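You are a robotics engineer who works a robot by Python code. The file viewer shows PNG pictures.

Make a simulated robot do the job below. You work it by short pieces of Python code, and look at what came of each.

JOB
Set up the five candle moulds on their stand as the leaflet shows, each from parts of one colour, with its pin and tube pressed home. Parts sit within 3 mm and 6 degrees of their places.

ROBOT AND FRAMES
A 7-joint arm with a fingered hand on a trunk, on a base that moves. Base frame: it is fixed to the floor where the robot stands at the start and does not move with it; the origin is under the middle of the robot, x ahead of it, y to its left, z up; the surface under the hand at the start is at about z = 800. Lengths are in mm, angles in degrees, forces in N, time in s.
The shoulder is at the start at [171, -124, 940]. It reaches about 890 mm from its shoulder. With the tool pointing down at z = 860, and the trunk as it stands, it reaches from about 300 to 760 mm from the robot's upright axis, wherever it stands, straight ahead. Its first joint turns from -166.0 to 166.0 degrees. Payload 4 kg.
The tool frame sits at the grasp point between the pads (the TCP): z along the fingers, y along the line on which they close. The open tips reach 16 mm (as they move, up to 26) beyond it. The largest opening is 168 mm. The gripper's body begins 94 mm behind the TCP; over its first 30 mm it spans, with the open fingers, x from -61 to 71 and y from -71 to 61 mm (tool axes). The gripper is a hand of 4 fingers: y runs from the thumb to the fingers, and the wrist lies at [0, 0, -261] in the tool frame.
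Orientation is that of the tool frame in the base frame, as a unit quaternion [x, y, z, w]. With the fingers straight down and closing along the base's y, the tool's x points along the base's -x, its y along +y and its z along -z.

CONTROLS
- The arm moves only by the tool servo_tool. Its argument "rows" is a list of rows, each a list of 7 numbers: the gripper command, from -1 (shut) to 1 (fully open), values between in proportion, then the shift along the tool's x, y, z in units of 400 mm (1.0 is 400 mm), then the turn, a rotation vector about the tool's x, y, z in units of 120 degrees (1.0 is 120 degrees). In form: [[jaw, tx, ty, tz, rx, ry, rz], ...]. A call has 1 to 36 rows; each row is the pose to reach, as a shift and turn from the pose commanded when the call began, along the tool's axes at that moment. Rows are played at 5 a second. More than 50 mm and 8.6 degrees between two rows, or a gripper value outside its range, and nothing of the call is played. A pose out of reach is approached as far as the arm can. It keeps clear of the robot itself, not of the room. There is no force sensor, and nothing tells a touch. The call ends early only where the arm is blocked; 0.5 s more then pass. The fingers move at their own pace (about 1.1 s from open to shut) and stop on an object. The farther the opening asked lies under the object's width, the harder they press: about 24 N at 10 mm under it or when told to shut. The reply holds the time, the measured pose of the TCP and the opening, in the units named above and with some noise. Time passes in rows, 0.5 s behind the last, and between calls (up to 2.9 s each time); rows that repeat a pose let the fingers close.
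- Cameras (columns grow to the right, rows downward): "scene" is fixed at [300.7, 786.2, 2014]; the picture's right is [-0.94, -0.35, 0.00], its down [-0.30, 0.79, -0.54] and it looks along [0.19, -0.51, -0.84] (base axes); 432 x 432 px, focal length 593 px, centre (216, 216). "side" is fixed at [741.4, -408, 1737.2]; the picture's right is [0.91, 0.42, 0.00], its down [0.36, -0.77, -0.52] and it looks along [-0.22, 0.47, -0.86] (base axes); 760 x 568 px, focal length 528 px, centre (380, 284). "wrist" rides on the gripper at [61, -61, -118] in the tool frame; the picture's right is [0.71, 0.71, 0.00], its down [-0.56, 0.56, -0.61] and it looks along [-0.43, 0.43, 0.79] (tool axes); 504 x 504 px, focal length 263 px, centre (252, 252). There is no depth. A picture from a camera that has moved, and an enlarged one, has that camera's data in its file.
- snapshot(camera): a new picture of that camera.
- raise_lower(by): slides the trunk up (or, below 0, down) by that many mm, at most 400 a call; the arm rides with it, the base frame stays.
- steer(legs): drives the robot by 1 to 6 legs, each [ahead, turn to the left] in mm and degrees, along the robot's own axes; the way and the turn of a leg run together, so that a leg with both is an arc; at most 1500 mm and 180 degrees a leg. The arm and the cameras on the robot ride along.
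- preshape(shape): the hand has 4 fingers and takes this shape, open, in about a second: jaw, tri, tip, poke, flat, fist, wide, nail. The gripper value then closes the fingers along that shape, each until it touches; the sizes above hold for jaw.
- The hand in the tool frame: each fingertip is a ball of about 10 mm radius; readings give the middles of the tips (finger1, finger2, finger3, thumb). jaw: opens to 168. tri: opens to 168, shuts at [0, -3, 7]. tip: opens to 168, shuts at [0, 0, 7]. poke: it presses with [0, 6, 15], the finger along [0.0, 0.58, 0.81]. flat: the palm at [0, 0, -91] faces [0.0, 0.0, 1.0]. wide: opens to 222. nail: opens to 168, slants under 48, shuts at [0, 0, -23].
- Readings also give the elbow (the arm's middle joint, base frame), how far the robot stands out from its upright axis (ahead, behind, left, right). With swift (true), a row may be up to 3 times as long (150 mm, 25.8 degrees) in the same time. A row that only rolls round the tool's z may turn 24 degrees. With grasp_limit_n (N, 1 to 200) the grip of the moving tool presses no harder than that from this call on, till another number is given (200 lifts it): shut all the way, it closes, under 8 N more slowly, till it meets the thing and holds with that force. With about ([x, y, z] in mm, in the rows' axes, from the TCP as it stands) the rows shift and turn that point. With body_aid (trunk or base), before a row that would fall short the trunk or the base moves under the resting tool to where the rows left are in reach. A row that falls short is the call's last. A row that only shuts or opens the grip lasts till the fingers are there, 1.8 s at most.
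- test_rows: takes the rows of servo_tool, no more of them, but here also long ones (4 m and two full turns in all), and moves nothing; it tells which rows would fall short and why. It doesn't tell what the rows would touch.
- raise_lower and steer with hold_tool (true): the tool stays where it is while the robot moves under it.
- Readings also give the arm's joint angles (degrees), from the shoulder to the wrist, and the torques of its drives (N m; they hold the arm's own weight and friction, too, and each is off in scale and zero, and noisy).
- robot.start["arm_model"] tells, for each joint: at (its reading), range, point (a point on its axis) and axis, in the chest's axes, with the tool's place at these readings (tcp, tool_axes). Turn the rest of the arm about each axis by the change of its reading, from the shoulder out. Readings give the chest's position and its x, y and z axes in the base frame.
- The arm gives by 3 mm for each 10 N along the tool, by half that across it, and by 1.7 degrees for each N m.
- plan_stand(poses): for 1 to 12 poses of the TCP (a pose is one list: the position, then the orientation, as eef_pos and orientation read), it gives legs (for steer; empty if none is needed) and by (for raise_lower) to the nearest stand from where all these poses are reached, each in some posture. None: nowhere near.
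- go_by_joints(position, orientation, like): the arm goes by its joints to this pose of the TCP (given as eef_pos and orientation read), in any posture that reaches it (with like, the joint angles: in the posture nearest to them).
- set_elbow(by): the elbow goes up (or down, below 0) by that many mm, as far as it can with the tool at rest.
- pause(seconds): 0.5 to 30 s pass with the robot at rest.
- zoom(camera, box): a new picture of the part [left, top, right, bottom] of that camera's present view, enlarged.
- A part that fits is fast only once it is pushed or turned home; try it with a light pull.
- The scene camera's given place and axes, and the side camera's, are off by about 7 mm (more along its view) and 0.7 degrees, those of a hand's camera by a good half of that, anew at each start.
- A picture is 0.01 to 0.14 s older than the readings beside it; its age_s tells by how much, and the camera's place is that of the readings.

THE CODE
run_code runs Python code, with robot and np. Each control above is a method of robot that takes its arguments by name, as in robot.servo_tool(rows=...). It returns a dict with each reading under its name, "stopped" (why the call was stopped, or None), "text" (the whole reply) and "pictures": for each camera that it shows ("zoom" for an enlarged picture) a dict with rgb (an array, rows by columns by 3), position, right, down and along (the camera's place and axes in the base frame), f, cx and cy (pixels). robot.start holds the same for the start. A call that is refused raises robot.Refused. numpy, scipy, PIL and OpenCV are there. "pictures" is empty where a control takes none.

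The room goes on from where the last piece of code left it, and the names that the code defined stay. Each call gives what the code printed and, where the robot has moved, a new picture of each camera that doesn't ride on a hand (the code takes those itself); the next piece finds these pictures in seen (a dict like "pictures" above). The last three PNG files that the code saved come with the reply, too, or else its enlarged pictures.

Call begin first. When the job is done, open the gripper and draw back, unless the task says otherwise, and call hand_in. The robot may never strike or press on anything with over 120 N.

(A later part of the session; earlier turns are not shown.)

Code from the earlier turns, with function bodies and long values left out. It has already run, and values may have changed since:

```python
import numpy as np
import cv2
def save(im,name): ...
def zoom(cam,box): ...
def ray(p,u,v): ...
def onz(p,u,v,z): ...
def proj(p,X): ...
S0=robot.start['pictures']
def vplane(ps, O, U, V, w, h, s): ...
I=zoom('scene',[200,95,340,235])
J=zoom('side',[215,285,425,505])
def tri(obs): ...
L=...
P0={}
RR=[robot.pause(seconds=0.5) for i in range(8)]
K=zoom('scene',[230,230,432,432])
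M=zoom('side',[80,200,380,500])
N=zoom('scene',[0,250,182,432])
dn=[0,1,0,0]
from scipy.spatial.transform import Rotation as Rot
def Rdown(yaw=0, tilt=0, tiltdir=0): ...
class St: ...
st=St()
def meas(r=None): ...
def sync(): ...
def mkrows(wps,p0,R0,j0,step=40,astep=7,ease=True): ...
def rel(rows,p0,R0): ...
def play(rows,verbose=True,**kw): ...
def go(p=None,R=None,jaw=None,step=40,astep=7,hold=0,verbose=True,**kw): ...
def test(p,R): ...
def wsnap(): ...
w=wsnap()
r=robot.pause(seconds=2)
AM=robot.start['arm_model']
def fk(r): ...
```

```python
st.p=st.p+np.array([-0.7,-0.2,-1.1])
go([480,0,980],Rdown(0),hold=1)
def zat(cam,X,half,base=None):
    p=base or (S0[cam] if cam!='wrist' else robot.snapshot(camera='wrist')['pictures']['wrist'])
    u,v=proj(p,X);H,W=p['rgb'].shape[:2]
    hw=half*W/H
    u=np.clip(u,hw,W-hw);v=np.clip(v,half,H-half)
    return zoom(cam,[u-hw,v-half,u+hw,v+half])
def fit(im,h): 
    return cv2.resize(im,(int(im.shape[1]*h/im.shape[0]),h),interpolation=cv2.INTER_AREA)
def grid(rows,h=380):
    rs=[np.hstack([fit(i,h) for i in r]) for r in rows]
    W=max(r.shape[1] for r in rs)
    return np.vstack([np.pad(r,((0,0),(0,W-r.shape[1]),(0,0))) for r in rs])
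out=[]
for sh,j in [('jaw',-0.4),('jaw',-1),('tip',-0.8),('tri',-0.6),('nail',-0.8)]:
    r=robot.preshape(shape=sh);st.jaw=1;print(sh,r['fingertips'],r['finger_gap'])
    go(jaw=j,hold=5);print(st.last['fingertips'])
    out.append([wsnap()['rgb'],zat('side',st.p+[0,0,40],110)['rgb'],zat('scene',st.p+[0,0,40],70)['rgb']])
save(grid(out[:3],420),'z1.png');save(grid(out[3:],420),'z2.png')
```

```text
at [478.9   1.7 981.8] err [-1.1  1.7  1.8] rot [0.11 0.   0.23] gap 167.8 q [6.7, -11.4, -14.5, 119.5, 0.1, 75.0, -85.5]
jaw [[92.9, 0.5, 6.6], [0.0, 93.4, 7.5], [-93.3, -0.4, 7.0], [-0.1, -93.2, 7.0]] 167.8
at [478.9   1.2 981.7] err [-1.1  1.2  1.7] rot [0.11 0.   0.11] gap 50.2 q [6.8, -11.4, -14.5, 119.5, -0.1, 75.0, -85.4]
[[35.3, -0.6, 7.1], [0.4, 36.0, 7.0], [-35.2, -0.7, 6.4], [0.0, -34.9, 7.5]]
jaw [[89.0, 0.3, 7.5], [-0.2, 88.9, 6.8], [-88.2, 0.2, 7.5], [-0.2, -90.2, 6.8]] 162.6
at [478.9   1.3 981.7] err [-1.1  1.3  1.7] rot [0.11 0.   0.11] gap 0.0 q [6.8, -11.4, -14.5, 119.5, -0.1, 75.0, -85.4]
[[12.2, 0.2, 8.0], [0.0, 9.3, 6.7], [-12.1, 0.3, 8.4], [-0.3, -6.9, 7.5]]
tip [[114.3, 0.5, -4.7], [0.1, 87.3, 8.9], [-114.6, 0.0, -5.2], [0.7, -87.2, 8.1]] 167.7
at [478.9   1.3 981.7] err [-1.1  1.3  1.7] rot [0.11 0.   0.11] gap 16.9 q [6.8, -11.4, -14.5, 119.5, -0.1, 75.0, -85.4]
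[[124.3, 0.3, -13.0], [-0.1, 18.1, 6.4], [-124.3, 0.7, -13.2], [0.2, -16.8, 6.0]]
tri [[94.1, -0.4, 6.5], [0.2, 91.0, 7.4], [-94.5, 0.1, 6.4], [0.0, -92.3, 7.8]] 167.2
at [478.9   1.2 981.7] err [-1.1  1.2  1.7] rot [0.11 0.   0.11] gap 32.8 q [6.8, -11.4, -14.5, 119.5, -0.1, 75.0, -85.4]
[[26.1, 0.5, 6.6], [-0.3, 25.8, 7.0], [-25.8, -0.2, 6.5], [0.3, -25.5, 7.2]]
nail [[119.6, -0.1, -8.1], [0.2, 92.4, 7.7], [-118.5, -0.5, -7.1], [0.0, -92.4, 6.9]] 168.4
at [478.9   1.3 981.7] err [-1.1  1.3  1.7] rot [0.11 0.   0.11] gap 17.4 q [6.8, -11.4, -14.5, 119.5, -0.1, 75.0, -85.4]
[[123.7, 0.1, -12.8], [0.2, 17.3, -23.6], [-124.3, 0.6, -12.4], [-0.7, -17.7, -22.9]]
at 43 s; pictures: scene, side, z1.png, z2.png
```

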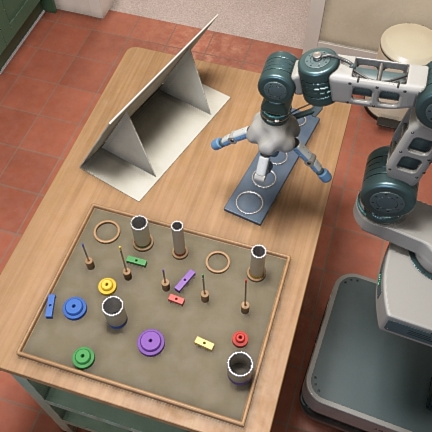

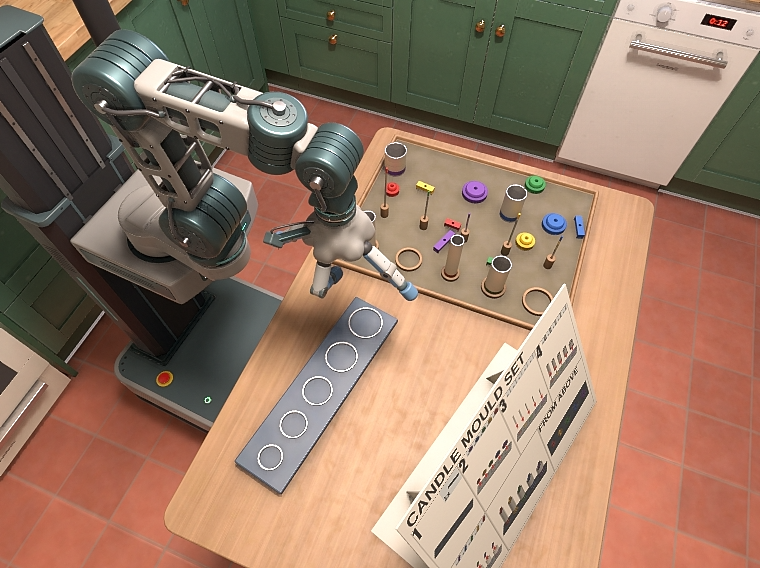

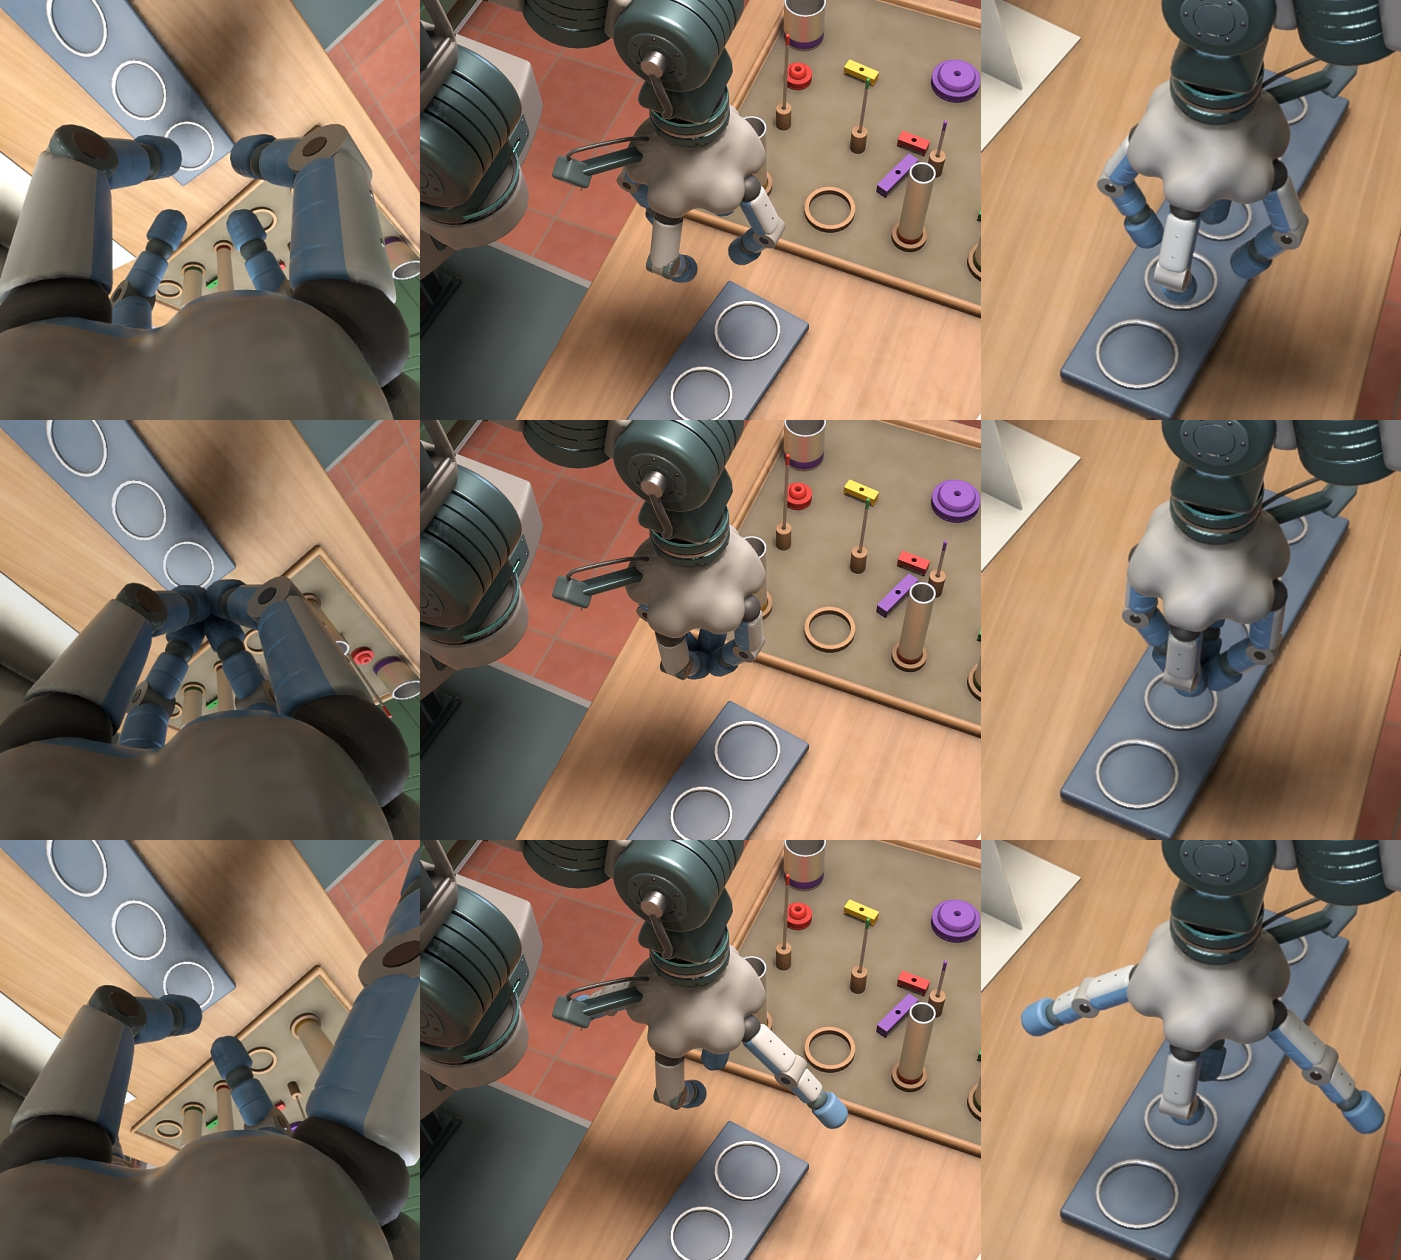

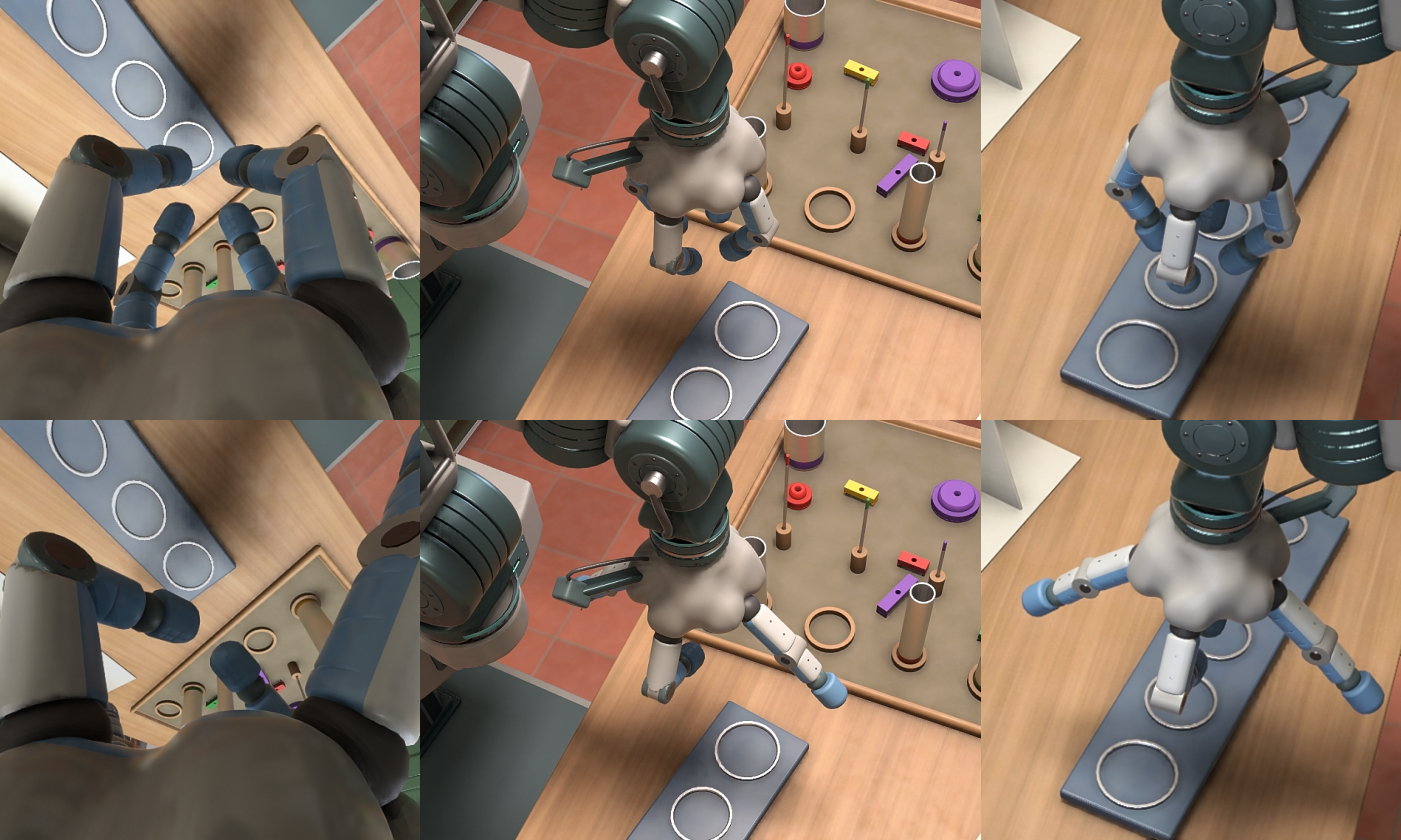

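```python
r=robot.preshape(shape='jaw');st.jaw=1;go(jaw=1,hold=3)
from scipy import ndimage as ndi, signal, optimize
def rect(p,X,half,s=8):
    n=int(2*half*s);g=(np.arange(n)-(n-1)/2)/s
    # picture: up=+x, left=+y
    XX=np.zeros((n,n,3));XX[...,0]=X[0]-g[:,None];XX[...,1]=X[1]-g[None,:];XX[...,2]=X[2]
    q=proj(p,XX).astype(np.float32)-0.5
    return cv2.remap(p['rgb'],q[...,0],q[...,1],cv2.INTER_LINEAR,borderMode=cv2.BORDER_REPLICATE)
def circfit(p,X,edges,search=8,s=8,draw=True):
    # edges: list of (radius, sign) sign=+1: brighter outside
    R=max(e[0] for e in edges);half=R+search+2
    im=rect(p,X,half,s);n=im.shape[0]
    g=np.log(im.astype(np.float32).max(2)+10) if len(edges)==1 else np.log(im.astype(np.float32).min(2)+10)
    gy=ndi.gaussian_filter(g,0.25*s,order=(1,0));gx=ndi.gaussian_filter(g,0.25*s,order=(0,1))
    m=np.hypot(gx,gy);k=1/(m+0.06/s*2)
    K=int((R+1.5)*s);yy,xx=np.mgrid[-K:K+1,-K:K+1];rr=np.hypot(xx,yy)+1e-6
    w=sum(sg*np.exp(-0.5*((rr-r*s)/(0.25*s))**2) for r,sg in edges);w/=np.abs(w).sum()
    sc=signal.fftconvolve(gx*k,(w*xx/rr)[::-1,::-1],'same')+signal.fftconvolve(gy*k,(w*yy/rr)[::-1,::-1],'same')
    Y,Xx=np.mgrid[:n,:n];sc[np.hypot(Y-(n-1)/2,Xx-(n-1)/2)>search*s]=-1
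    cy,cx=np.unravel_index(sc.argmax(),sc.shape);score=sc.max()
    th=np.linspace(0,2*np.pi,90,endpoint=False);c=np.array([cx,cy],float);rad=[e[0]*s for e in edges]
    for it in range(2):
        pts=[]
        for (r,sg),rd in zip(edges,rad):
            t=rd+np.linspace(-0.8,0.8,33)*s
            px=c[0]+np.cos(th)[:,None]*t;py=c[1]+np.sin(th)[:,None]*t
            v=sg*(ndi.map_coordinates(gx,[py,px],order=1)*np.cos(th)[:,None]+ndi.map_coordinates(gy,[py,px],order=1)*np.sin(th)[:,None])
            i=v.argmax(1);ok=(i>0)&(i<32)&(v.max(1)>0.02/s)
            pts.append(np.stack([px[np.arange(90),i],py[np.arange(90),i]],1)[ok])
        if min(len(q) for q in pts)<10: score=0;break
        f=lambda a:np.concatenate([np.hypot(*(q-a[:2]).T)-a[2+j] for j,q in enumerate(pts)])
        so=optimize.least_squares(f,np.r_[c,rad],loss='cauchy',f_scale=0.12*s);c=so.x[:2];rad=list(so.x[2:])
    Xc=np.array([X[0]-(c[1]-(n-1)/2)/s,X[1]-(c[0]-(n-1)/2)/s,X[2]])
    im=im.copy()
    for rd in rad:
        for a in th[::3]: cv2.circle(im,(int(round(c[0]+rd*np.cos(a))),int(round(c[1]+rd*np.sin(a)))),1,(0,255,255),-1)
    return dict(X=Xc,r=np.array(rad)/s,score=score,im=im,uv=proj(p,Xc),p=p)
def zmm(cam,X,mm,base=None):
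    p=base or (S0[cam] if cam!='wrist' else wsnap())
    d=(np.array(X)-p['position'])@p['along'];H=p['rgb'].shape[0]
    return zat(cam,X,max(p['f']*mm/d,H/12),p)
def lab(im,t,h=180):
    im=fit(im,h).copy();cv2.putText(im,t,(2,14),0,0.42,(0,0,0),3);cv2.putText(im,t,(2,14),0,0.42,(255,255,255),1);return im
def sheet(ims,n=7,h=180): return grid([ims[i:i+n] for i in range(0,len(ims),n)],h)
P0['ring_r']=np.array([480,-294,821.6]);P0['br_g']=np.array([700,240,823.])
ED={}
for c,i in zip('rygbp',range(5)):
    ED['base_'+c]=[(3.4,1)];ED['br_'+c]=[(3.4,1)]
    ED['tube_'+c]=[(12.5+3.4*i,1),(14.5+3.4*i,-1)]
    ED['ring_'+c]=[(19+3.3*i,1),(22+3.3*i,-1)]
go([480,60,1000],Rdown(0),hold=1)
ims=[]
for cam in ['side','scene']:
    for k in ED:
        z=zmm(cam,P0[k],40);f=circfit(z,P0[k],ED[k],search=8);ims.append(lab(f['im'],'%s %.2f %s'%(k,f['score'],f['r'].round(1))))
save(sheet(ims,8),'z1.png')
```

```text
at [478.9   1.3 981.7] err [-1.1  1.3  1.7] rot [0.11 0.   0.11] gap 167.8 q [6.8, -11.4, -14.5, 119.5, -0.1, 75.0, -85.4]
at [480.6  60.1 999.5] err [ 0.6  0.1 -0.5] rot [ 0.   -0.    0.11] gap 167.8 q [-1.6, -10.6, -13.8, 115.4, 0.3, 78.4, -78.1]
at 46 s; pictures: scene, side, z1.png
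```

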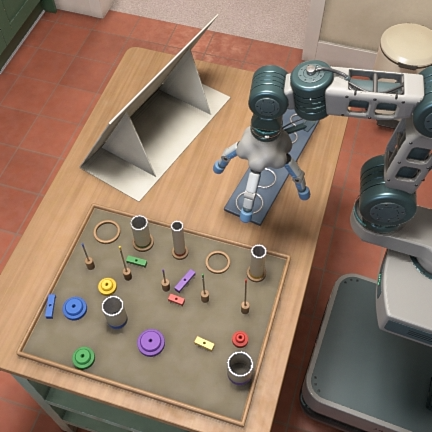

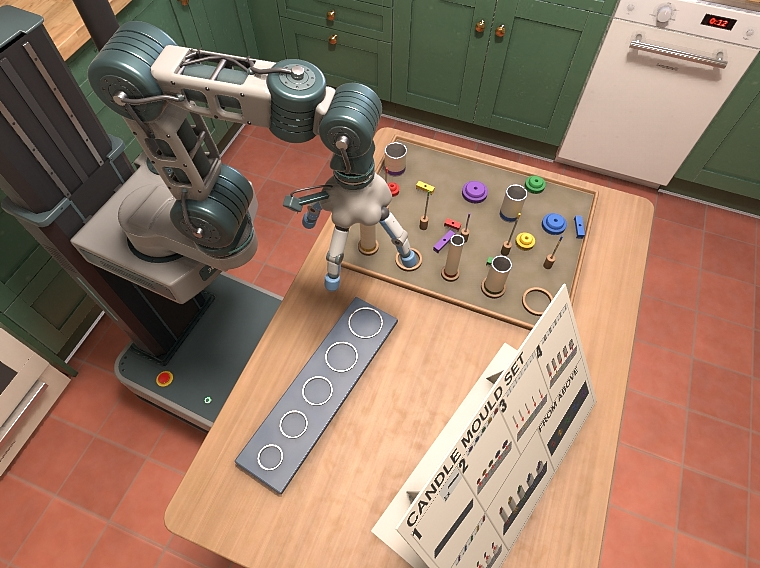

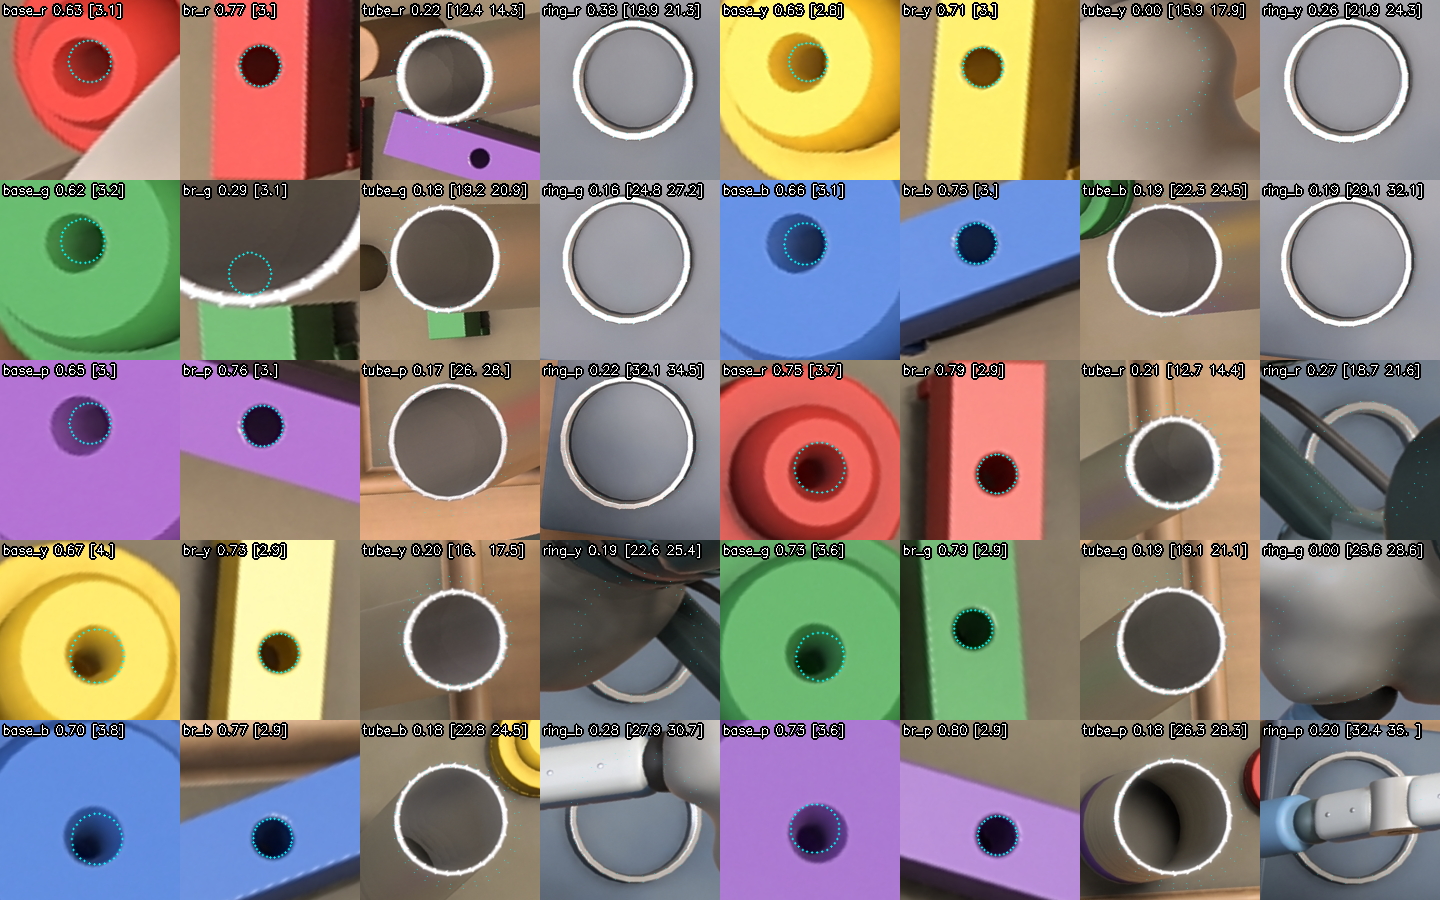

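```python
for c,i in zip('rygbp',range(5)):
    ED['base_'+c]=[(4.3,1)];ED['br_'+c]=[(3.0,1)]
    ED['tube_'+c]=[(11.0+3.05*i,1),(12.9+3.05*i,-1)]
    ED['ring_'+c]=[(18.8+3.02*i,1),(21.3+3.02*i,-1)]
OBS=[]
def vis_wrist(w,X,r):
    d=(X-w['position'])@w['along']
    if d<50: return False
    u,v=proj(w,X);m=r*w['f']/d
    return (125+m<u<370-m and m+5<v<300-m) or (m+5<u<499-m and m+5<v<60-m) or (175+m<u<320-m and m<v<345-m)
def collect(keys=None):
    w=wsnap();ims=[]
    view=dict(cmd=(st.p.copy(),st.R.copy()),meas=meas(),w=w,obs={})
    for k in keys or ED:
        R=max(e[0] for e in ED[k])
        if not vis_wrist(w,P0[k],R*0.8): continue
        z=zmm('wrist',P0[k],R+20,w);f=circfit(z,P0[k],ED[k],search=13)
        view['obs'][k]=f;ims.append(lab(f['im'],'%d %s %.2f %s'%(len(OBS),k,f['score'],f['r'].round(1)),140))
    OBS.append(view);return ims
ims=collect()
for p,yaw in [([470,230,1005],0),([540,300,1005],0),([520,330,1010],45),([480,330,1010],90),([500,250,1030],135)]:
    print(test(p,Rdown(yaw)).split('\n')[0])
    if not go(p,Rdown(yaw),hold=2): break
    ims+=collect()
save(sheet(ims,10,140),'z1.png')
```

```text
every row is in reach
at [ 471.6  231.1 1003.4] err [ 1.6  1.1 -1.6] rot [0.11 0.   0.11] gap 167.8 q [-20.4, -13.7, -3.5, 104.4, 0.0, 79.1, -56.1]
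every row is in reach
at [ 542.2  299.7 1003.8] err [ 2.2 -0.3 -1.2] rot [0.11 0.11 0.11] gap 167.8 q [-24.1, -11.0, 17.7, 78.2, -0.2, 84.2, -54.7]
every row is in reach
at [ 520.   330.6 1011.2] err [0.  0.6 1.2] rot [-0.26  0.02 -0.23] gap 167.8 q [-21.5, -20.2, 19.0, 75.2, 1.1, 85.9, -94.3]
every row is in reach
at [ 480.8  330.6 1008.8] err [ 0.8  0.6 -1.2] rot [-0.16 -0.    0.16] gap 167.8 q [-16.6, -31.0, 13.7, 82.6, 1.3, 83.8, -133.8]
every row is in reach
at [ 500.2  250.8 1028.2] err [ 0.2  0.8 -1.8] rot [-0.17  0.19 -0.18] gap 167.8 q [16.3, -61.8, 20.0, 70.0, -5.7, 90.2, -173.6]
at 57 s; pictures: scene, side, z1.png
```

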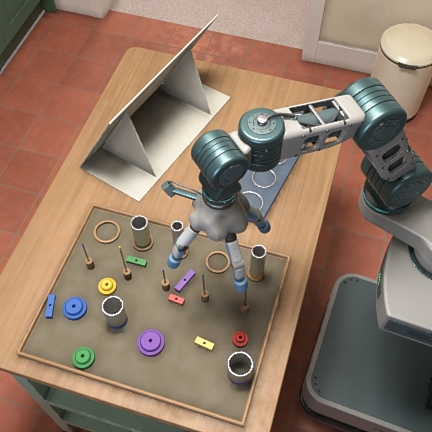

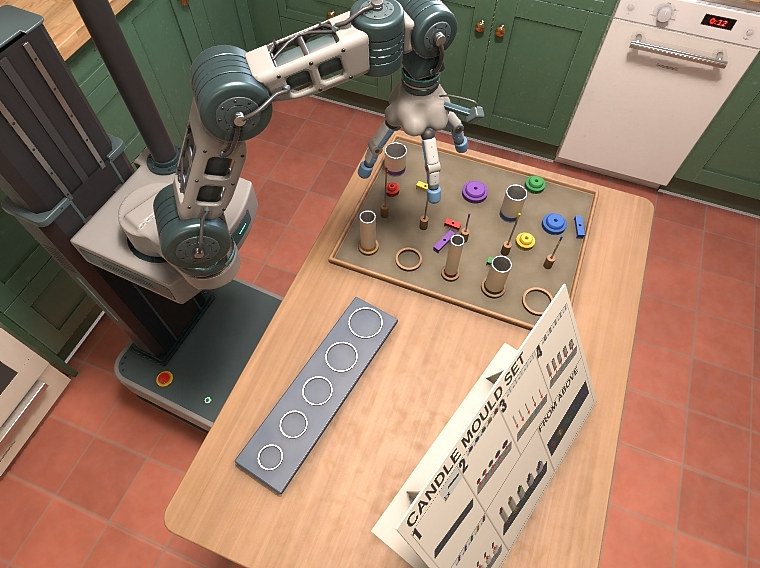

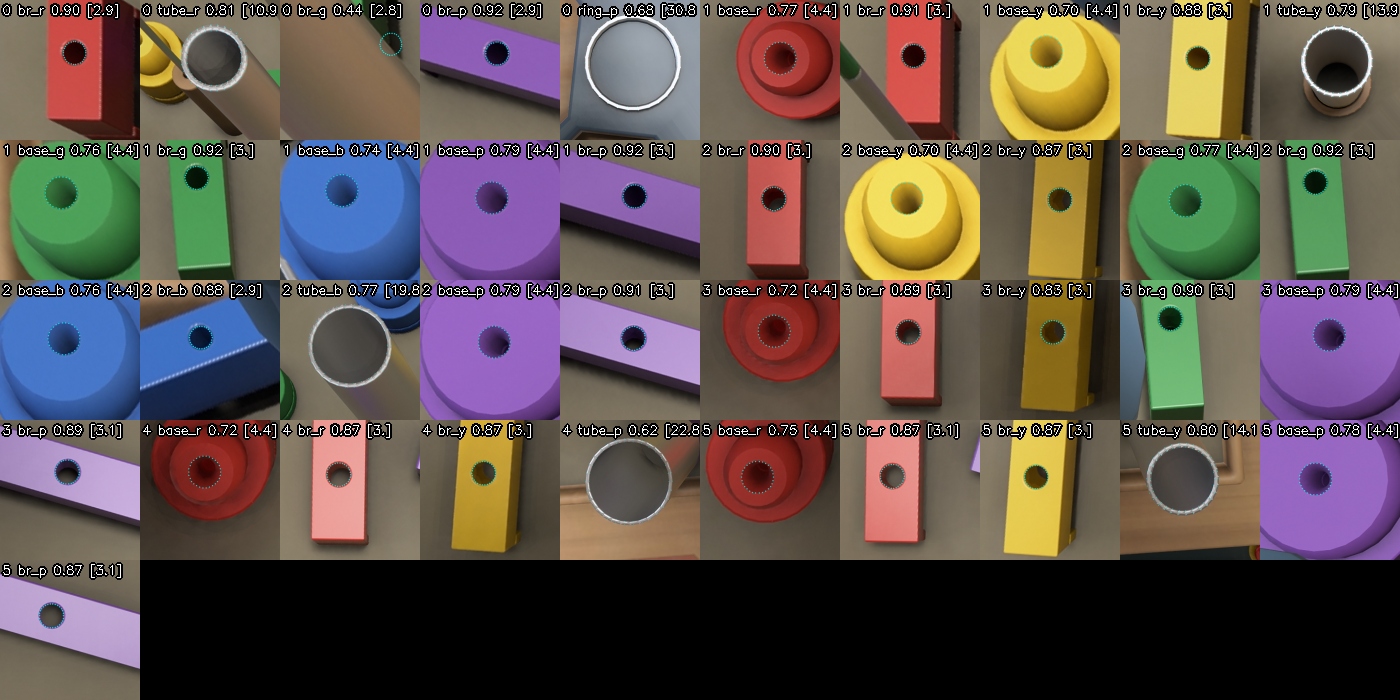

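```python
ims=[]
for p,R in [([520,300,1020],Rdown(0)),([540,320,1005],Rdown(-50)),([540,330,1005],Rdown(-100)),([530,300,1005],Rdown(-150)),([560,300,1020],Rdown(-45,20,30)),([540,150,1010],Rdown(-90)),([500,0,960],Rdown(-100)),([490,-150,930],Rdown(-110)),([470,-220,930],Rdown(-60)),([490,-220,930],Rdown(0)),([500,-100,930],Rdown(10))]:
    t=test(p,R).split('\n')[0]
    if 'every' not in t: print(p,t);continue
    if not go(p,R,hold=2): break
    ims+=collect()
save(sheet(ims,10,140),'z1.png')
```

```text
at [ 520.2  299.8 1019.7] err [ 0.2 -0.2 -0.3] rot [-0.11  0.23 -0.  ] gap 167.8 q [-4.7, -46.0, 24.0, 65.9, 40.5, 90.2, -79.7]
at [ 542.2  319.3 1005.1] err [ 2.2 -0.7  0.1] rot [-0.06  0.15 -0.16] gap 167.8 q [-18.4, -29.1, 29.3, 60.7, 53.3, 90.1, -45.6]
at [ 540.9  331.  1005. ] err [0.9 1.  0. ] rot [-0.32  0.03 -0.23] gap 167.8 q [-31.9, -12.1, 29.3, 60.8, 56.0, 89.8, -1.7]
at [ 531.9  299.6 1004.8] err [ 1.9 -0.4 -0.2] rot [ 0.03 -0.11 -0.2 ] gap 167.8 q [-34.8, -7.6, 29.6, 60.3, 80.5, 89.9, 22.1]
at [ 561.2  299.7 1019.6] err [ 1.2 -0.3 -0.4] rot [-0.14 -0.1  -0.04] gap 167.8 q [-101.2, 81.9, 56.7, 11.3, 55.8, 94.3, -80.9]
at [ 539.9  149.  1011.4] err [-0.1 -1.   1.4] rot [-0.   -0.16  0.  ] gap 167.8 q [-68.5, 61.2, 28.7, 61.2, 52.2, 90.1, -44.9]
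at [499.2  -0.4 958.7] err [-0.8 -0.4 -1.3] rot [ 0.24 -0.1  -0.14] gap 167.8 q [-87.3, 100.6, 44.5, 45.4, 59.3, 90.2, -62.5]
at [ 488.9 -150.2  932.7] err [-1.1 -0.2  2.7] rot [ 0.03  0.16 -0.2 ] gap 167.8 q [-69.3, 101.3, 49.2, 40.9, 55.5, 90.0, -67.4]
at [ 469.2 -220.   930. ] err [-0.8  0.   0. ] rot [ 0.06  0.1  -0.  ] gap 167.8 q [-64.6, 108.6, 49.0, 41.4, 25.5, 89.8, -99.3]
at [ 490.1 -220.2  931. ] err [ 0.1 -0.2  1. ] rot [0.23 0.   0.11] gap 167.8 q [-58.8, 105.5, 45.5, 45.5, -1.0, 89.1, -135.8]
at [499.2 -98.1 931.8] err [-0.8  1.9  1.8] rot [-0.1  -0.12 -0.02] gap 167.8 q [-70.7, 104.2, 32.7, 65.6, 0.5, 81.5, -134.0]
at 86 s; pictures: scene, side, z1.png
```

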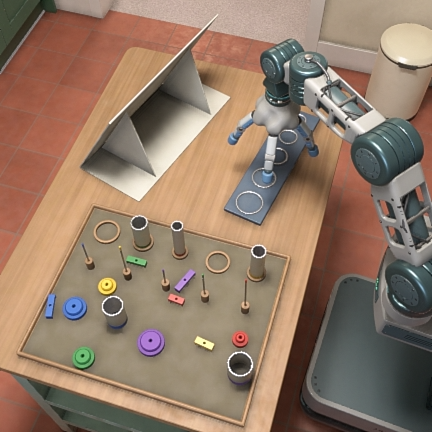

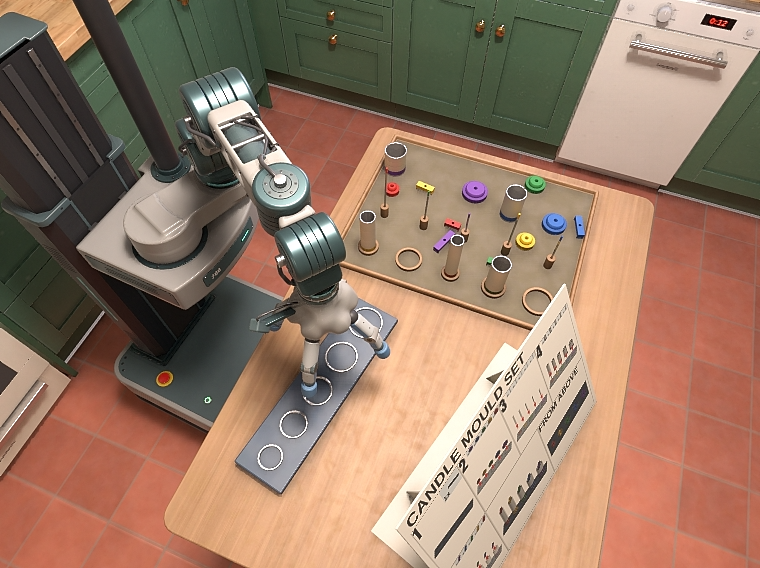

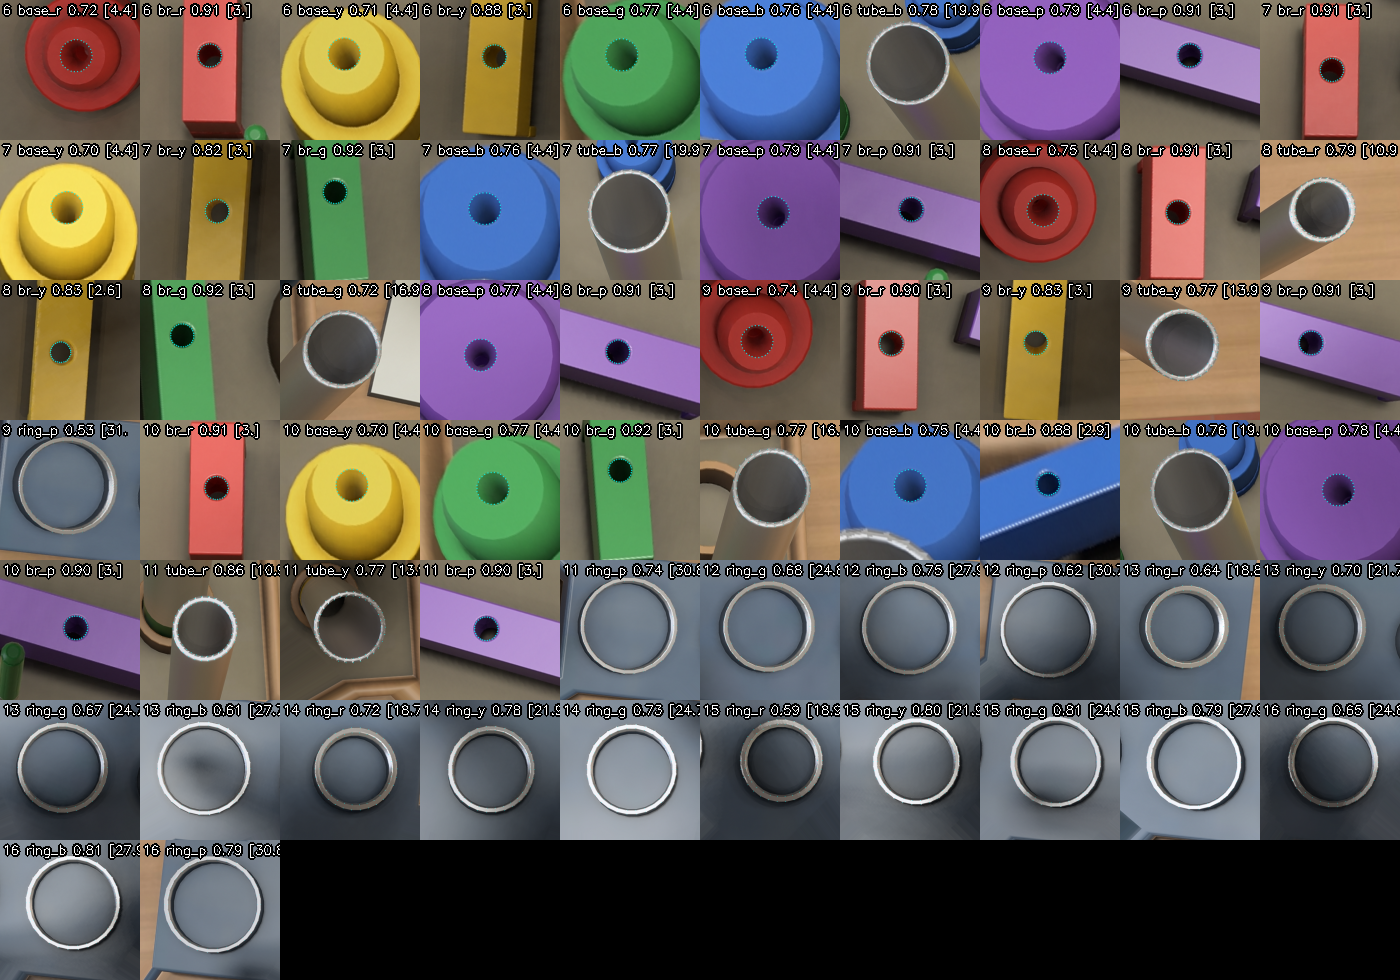

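```python
FOBS=[];ims=[]
for cam in ['side','scene']:
    for k in ED:
        if k.startswith('ring'): z=J if cam=='side' else I
        else: z=zmm(cam,P0[k],40)
        f=circfit(z,P0[k],ED[k],search=9)
        if f['score']>0.5: FOBS.append((cam,k,f))
        ims.append(lab(f['im'],'%s %.2f'%(k,f['score']),140))
save(sheet(ims,10,140),'z1.png')
def axes(p): return np.stack([p['right'],p['down'],p['along']],1)
def orth(M):
    u,s,v=np.linalg.svd(M);return u@v
# nominal wrist mount
pm,Rm=OBS[0]['meas'];w=OBS[0]['w']
Wc0=np.mean([v['meas'][1].T@(v['w']['position']-v['meas'][0]) for v in OBS],0)
WR0=orth(np.mean([v['meas'][1].T@axes(v['w']) for v in OBS],0));print(Wc0,WR0)
def nrm(f): 
    p=f['p'];return np.array([(f['uv'][0]-p['cx'])/p['f'],(f['uv'][1]-p['cy'])/p['f']])
keys=list(ED)
rv=lambda a:Rot.from_rotvec(np.radians(a)).as_matrix()
def BA(mode='cmd',sp=0.5,sr=0.12):
    nv=len(OBS)
    def unpack(x):
        return x[:6],x[6:12],x[12:18],x[18:18+3*len(keys)].reshape(-1,3),x[18+3*len(keys):].reshape(-1,6)
    def res(x,detail=False):
        w,a,b,Pk,V=unpack(x);out=[];names=[]
        for i,v in enumerate(OBS):
            p,R=v[mode];p=p+V[i,:3];R=rv(V[i,3:])@R
            C=p+R@(Wc0+w[:3]);Rc=R@WR0@rv(w[3:])
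            for k,f in v['obs'].items():
                if f['score']<0.55: continue
                X=Rc.T@(Pk[keys.index(k)]-C);out.append((X[:2]/X[2]-nrm(f))*X[2]/0.12);names.append((i,k))
        for cam,k,f in FOBS:
            d=a if cam=='side' else b
            C=S0[cam]['position']+d[:3];Rc=orth(axes(S0[cam]))@rv(d[3:])
            X=Rc.T@(Pk[keys.index(k)]-C);out.append((X[:2]/X[2]-nrm(f))*X[2]/0.15);names.append((cam,k))
        if detail: return np.array(out),names
        return np.concatenate([np.ravel(out),(V/np.array([sp]*3+[sr]*3)).ravel(),w/np.array([4]*3+[.4]*3),a/np.array([8]*3+[.7]*3),b/np.array([8]*3+[.7]*3)])
    x0=np.concatenate([np.zeros(18),np.ravel([P0[k] for k in keys]),np.zeros(6*nv)])
    so=optimize.least_squares(res,x0,loss='soft_l1',f_scale=2)
    return so,unpack(so.x),res(so.x,True)
for mode in ['meas','cmd']:
    so,(w_,a_,b_,Pk,V),(rs,nm)=BA(mode)
    print(mode,so.cost,'rms',np.sqrt((rs**2).mean()),'\n',w_,a_,b_);print(V.std(0))
print(V)
for k,p in zip(keys,Pk): print(k,p)
print([(n,r.round(1)) for n,r in zip(nm,rs) if np.abs(r).max()>2.5])
```

```text
[  61.02  -61.14 -118.91] [[ 0.71 -0.56 -0.43]
 [ 0.71  0.56  0.43]
 [-0.   -0.61  0.79]]
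meas 48.549213927871236 rms 0.2961296636595672 
 [-0.34  4.79 -0.04  0.45 -0.09  0.1 ] [-0.94  2.08 -0.27 -0.11 -0.03 -0.15] [-1.45 -0.56  2.45 -0.14 -0.37 -0.13]
[0.48 0.48 0.7  0.08 0.05 0.06]
cmd 36.432085613391116 rms 0.2766936811552207 
 [-1.23  4.4  -0.07  0.47  0.12  0.03] [ 1.33  0.46 -0.88  0.   -0.11 -0.36] [-4.09 -3.34  4.89 -0.26 -0.52 -0.31]
[0.36 0.53 0.31 0.04 0.05 0.11]
[[ 0.12 -0.92  0.19 -0.05 -0.08  0.02]
 [ 0.1  -0.22 -0.33 -0.   -0.06  0.09]
 [-0.13  0.06 -0.42  0.01 -0.01  0.08]
 [-0.62  0.09  0.78 -0.01  0.02 -0.09]
 [-0.16  0.13  0.1   0.03  0.    0.2 ]
 [-0.02  0.16 -0.02 -0.02  0.09 -0.12]
 [-0.32 -0.53 -0.14  0.04  0.07 -0.03]
 [ 0.88 -0.43  0.13 -0.04  0.04 -0.1 ]
 [ 0.38  0.27 -0.25 -0.01 -0.04 -0.09]
 [ 0.29  0.38  0.    0.05 -0.05 -0.09]
 [-0.37  0.87 -0.49 -0.08  0.01  0.08]
 [ 0.09 -0.47  0.3   0.06 -0.01  0.03]
 [ 0.29 -0.71 -0.19  0.05 -0.05 -0.12]
 [-0.25  0.48  0.36  0.04  0.02 -0.15]
 [-0.54 -0.26 -0.19 -0.02  0.06  0.  ]
 [ 0.29  0.12  0.09 -0.02 -0.03  0.14]
 [ 0.03  1.16  0.15  0.06 -0.    0.17]]
base_r [420.1  337.74 826.6 ]
br_r [582.78 302.74 820.22]
tube_r [623.86 186.2  926.19]
ring_r [ 485.26 -295.34  819.29]
base_y [740.03 328.54 826.46]
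br_y [487.21 374.82 820.19]
tube_y [440.22 173.78 911.13]
ring_y [ 492.43 -229.66  819.43]
base_g [712.01 493.91 826.58]
br_g [706.33 247.46 820.01]
tube_g [715.72 192.47 896.06]
ring_g [ 500.24 -158.12  819.61]
base_b [783.16 401.4  826.52]
br_b [834.75 416.46 820.24]
tube_b [685.62 389.4  881.38]
ring_b [508.8  -80.54 819.47]
base_p [594.14 412.79 826.58]
br_p [583.14 252.8  820.18]
tube_p [397.28 405.18 866.46]
ring_p [517.93   3.24 819.58]
[]
at 86 s; pictures: z1.png
```

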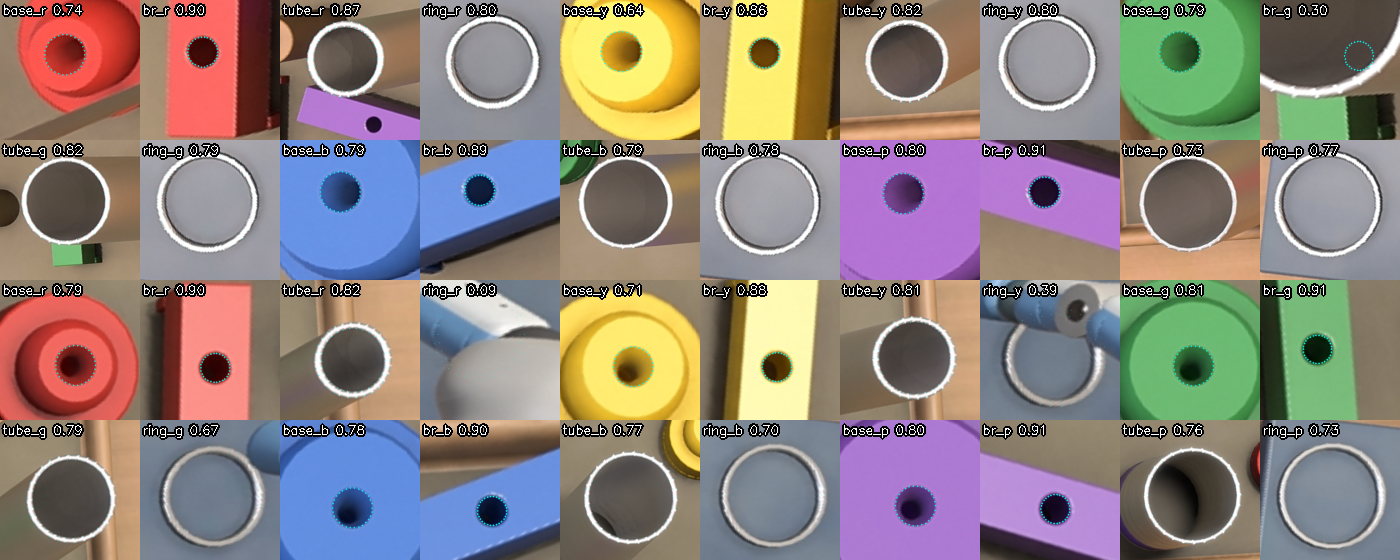

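```python
PM={k:p.copy() for k,p in zip(keys,Pk)}
Wc=Wc0+w_[:3];WR=WR0@rv(w_[3:])
CAM={'side':(S0['side']['position']+a_[:3],orth(axes(S0['side']))@rv(a_[3:])),'scene':(S0['scene']['position']+b_[:3],orth(axes(S0['scene']))@rv(b_[3:]))}
def setcam(p,C,R):
    q=dict(p);q['position']=C;q['right'],q['down'],q['along']=R.T;return q
def fixc(p,cam): return setcam(p,*CAM[cam])
def fixw(p,pose=None):
    P,R=pose or (st.p,st.R);return setcam(p,P+R@Wc,R@WR)
SC={c:fixc(S0[c],c) for c in CAM}
W0=S0['wrist']
def Z3(cam,X,mm,pose=None):
    X=np.array(X,float)
    if cam=='wrist': return fixw(zmm('wrist',X,mm,fixw(W0,pose)),pose)
    return fixc(zmm(cam,X,mm,SC[cam]),cam)
def vposes(i):
    p,R=OBS[i]['cmd'];return p+V[i,:3],rv(V[i,3:])@R
def drawcirc(im,p,c,r,col=(0,255,255),n=60):
    t=np.linspace(0,2*np.pi,n,endpoint=False);X=np.array(c)+np.stack([r*np.cos(t),r*np.sin(t),0*t],1)
    for u,v in proj(p,X): cv2.circle(im,(int(u),int(v)),1,col,-1)
def fitc(p,c,z,r,sg=1,search=1.5):
    f=circfit(p,np.r_[c[:2],z],[(r,sg)],search=search);return f
ims=[]
for i,k in [(2,'base_y'),(7,'base_b'),(5,'base_p'),(5,'base_r')]:
    pass
for cam in ['side','scene']:
  for c,i in zip('rygbp',range(5)):
    k='base_'+c;z=Z3(cam,PM[k]-[0,0,10],36);im=z['rgb'].copy()
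    drawcirc(im,z,PM[k],7.5+3*i);drawcirc(im,z,PM[k]-[0,0,10],17.5+3*i,(255,255,255));drawcirc(im,z,PM[k]-[0,0,20],17.5+3*i,(255,0,255))
    ims.append(im)
save(grid([ims[0:3],ims[3:5]+[ims[5]],ims[6:10]],400),'z1.png')
```

```text
at 86 s; pictures: z1.png
```

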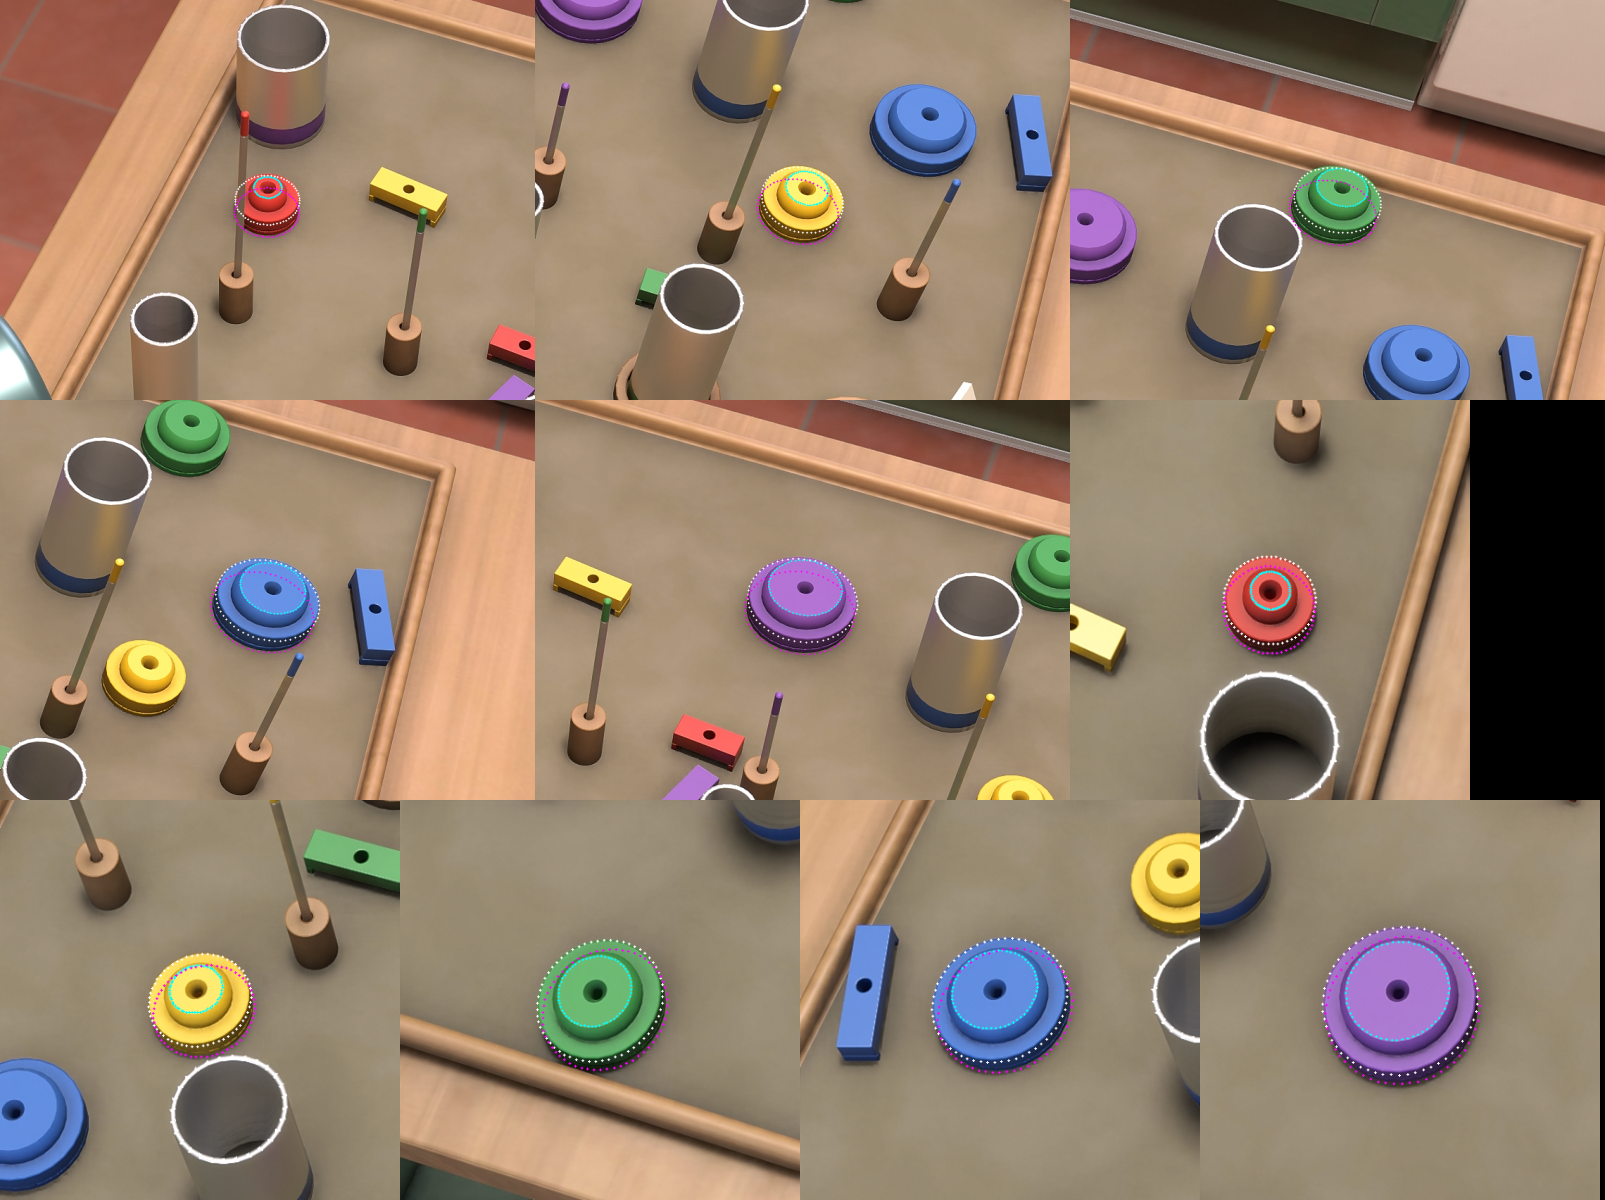

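```python
for k in L:
    if k.startswith(('pin','hold','wring')):
        (p1,u1,v1),(p2,u2,v2)=L[k]
        PM[k],e=tri([(fixc(p1,'side'),u1,v1),(fixc(p2,'scene'),u2,v2)]);print(k,PM[k],e)
ims=[]
for c in 'rygbp':
    k='br_'+c
    z=Z3('scene',PM[k],40);im=rect(z,PM[k],36,6).copy()
    for g in range(-30,31,10):
        cv2.line(im,(216+g*6,0),(216+g*6,431),(255,255,255),1);cv2.line(im,(0,216+g*6),(431,216+g*6),(255,255,255),1)
    ims.append(im)
save(grid([ims[:3],ims[3:]],432),'z1.png')
# top-down map at tray floor
Jc=fixc(J,'side')
def top(ps,x0,x1,y0,y1,z,s): return vplane(ps,np.array([x1,y1,z]),np.array([0,-1.,0]),np.array([-1.,0,0]),y1-y0,x1-x0,s)
zz=[fixc(zoom('scene',b),'scene') for b in [[0,190,160,350],[140,190,300,350],[0,272,160,432],[140,272,300,432]]]
im=top([SC['scene']]+zz,300,1000,80,600,806.4,1.6).copy()
for x in range(300,1001,100): cv2.line(im,(0,int((1000-x)*1.6)),(im.shape[1],int((1000-x)*1.6)),(255,255,255),1);cv2.putText(im,str(x),(2,int((1000-x)*1.6)-2),0,.5,(255,255,255))
for y in range(100,601,100): cv2.line(im,(int((600-y)*1.6),0),(int((600-y)*1.6),im.shape[0]),(255,255,255),1);cv2.putText(im,str(y),(int((600-y)*1.6)+2,14),0,.5,(255,255,255))
save(im,'z2.png')
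for u,v,u2,v2 in [(473,31,None,None),(581,90,None,None),(280,540,None,None),(160,456,None,None)]: print(onz(Jc,u,v,815.5))
Ic=fixc(I,'scene')
print(tri([(Jc,473,31),(Ic,187,398)]),tri([(Jc,581,90),(Ic,74,352)]))
```

```text
pin_r [437.27 268.85 955.76] [0.3, 0.3]
pin_g [528.28 275.03 925.44] [0.0, 0.0]
pin_p [617.2  281.32 895.35] [0.0, 0.0]
pin_y [710.93 284.63 940.22] [0.1, 0.1]
pin_b [801.23 293.34 910.27] [0.3, 0.3]
hold_r [434.03 268.58 836.8 ] [0.3, 0.3]
hold_g [525.48 274.83 837.08] [0.2, 0.2]
hold_p [617.27 280.71 836.9 ] [0.1, 0.1]
hold_y [709.12 287.47 836.25] [0.1, 0.1]
hold_b [800.97 293.62 835.94] [0.0, 0.0]
wring1 [532.22 179.89 813.77] [0.2, 0.2]
[474.27  47.96 815.5 ]
[571.49  37.21 815.5 ]
[ 531.66 -338.02  815.5 ]
[ 433.76 -327.16  815.5 ]
(array([473.6 ,  48.59, 814.06]), [0.3, 0.3]) (array([570.74,  38.85, 812.03]), [0.1, 0.1])
at 86 s; pictures: z1.png, z2.png
```

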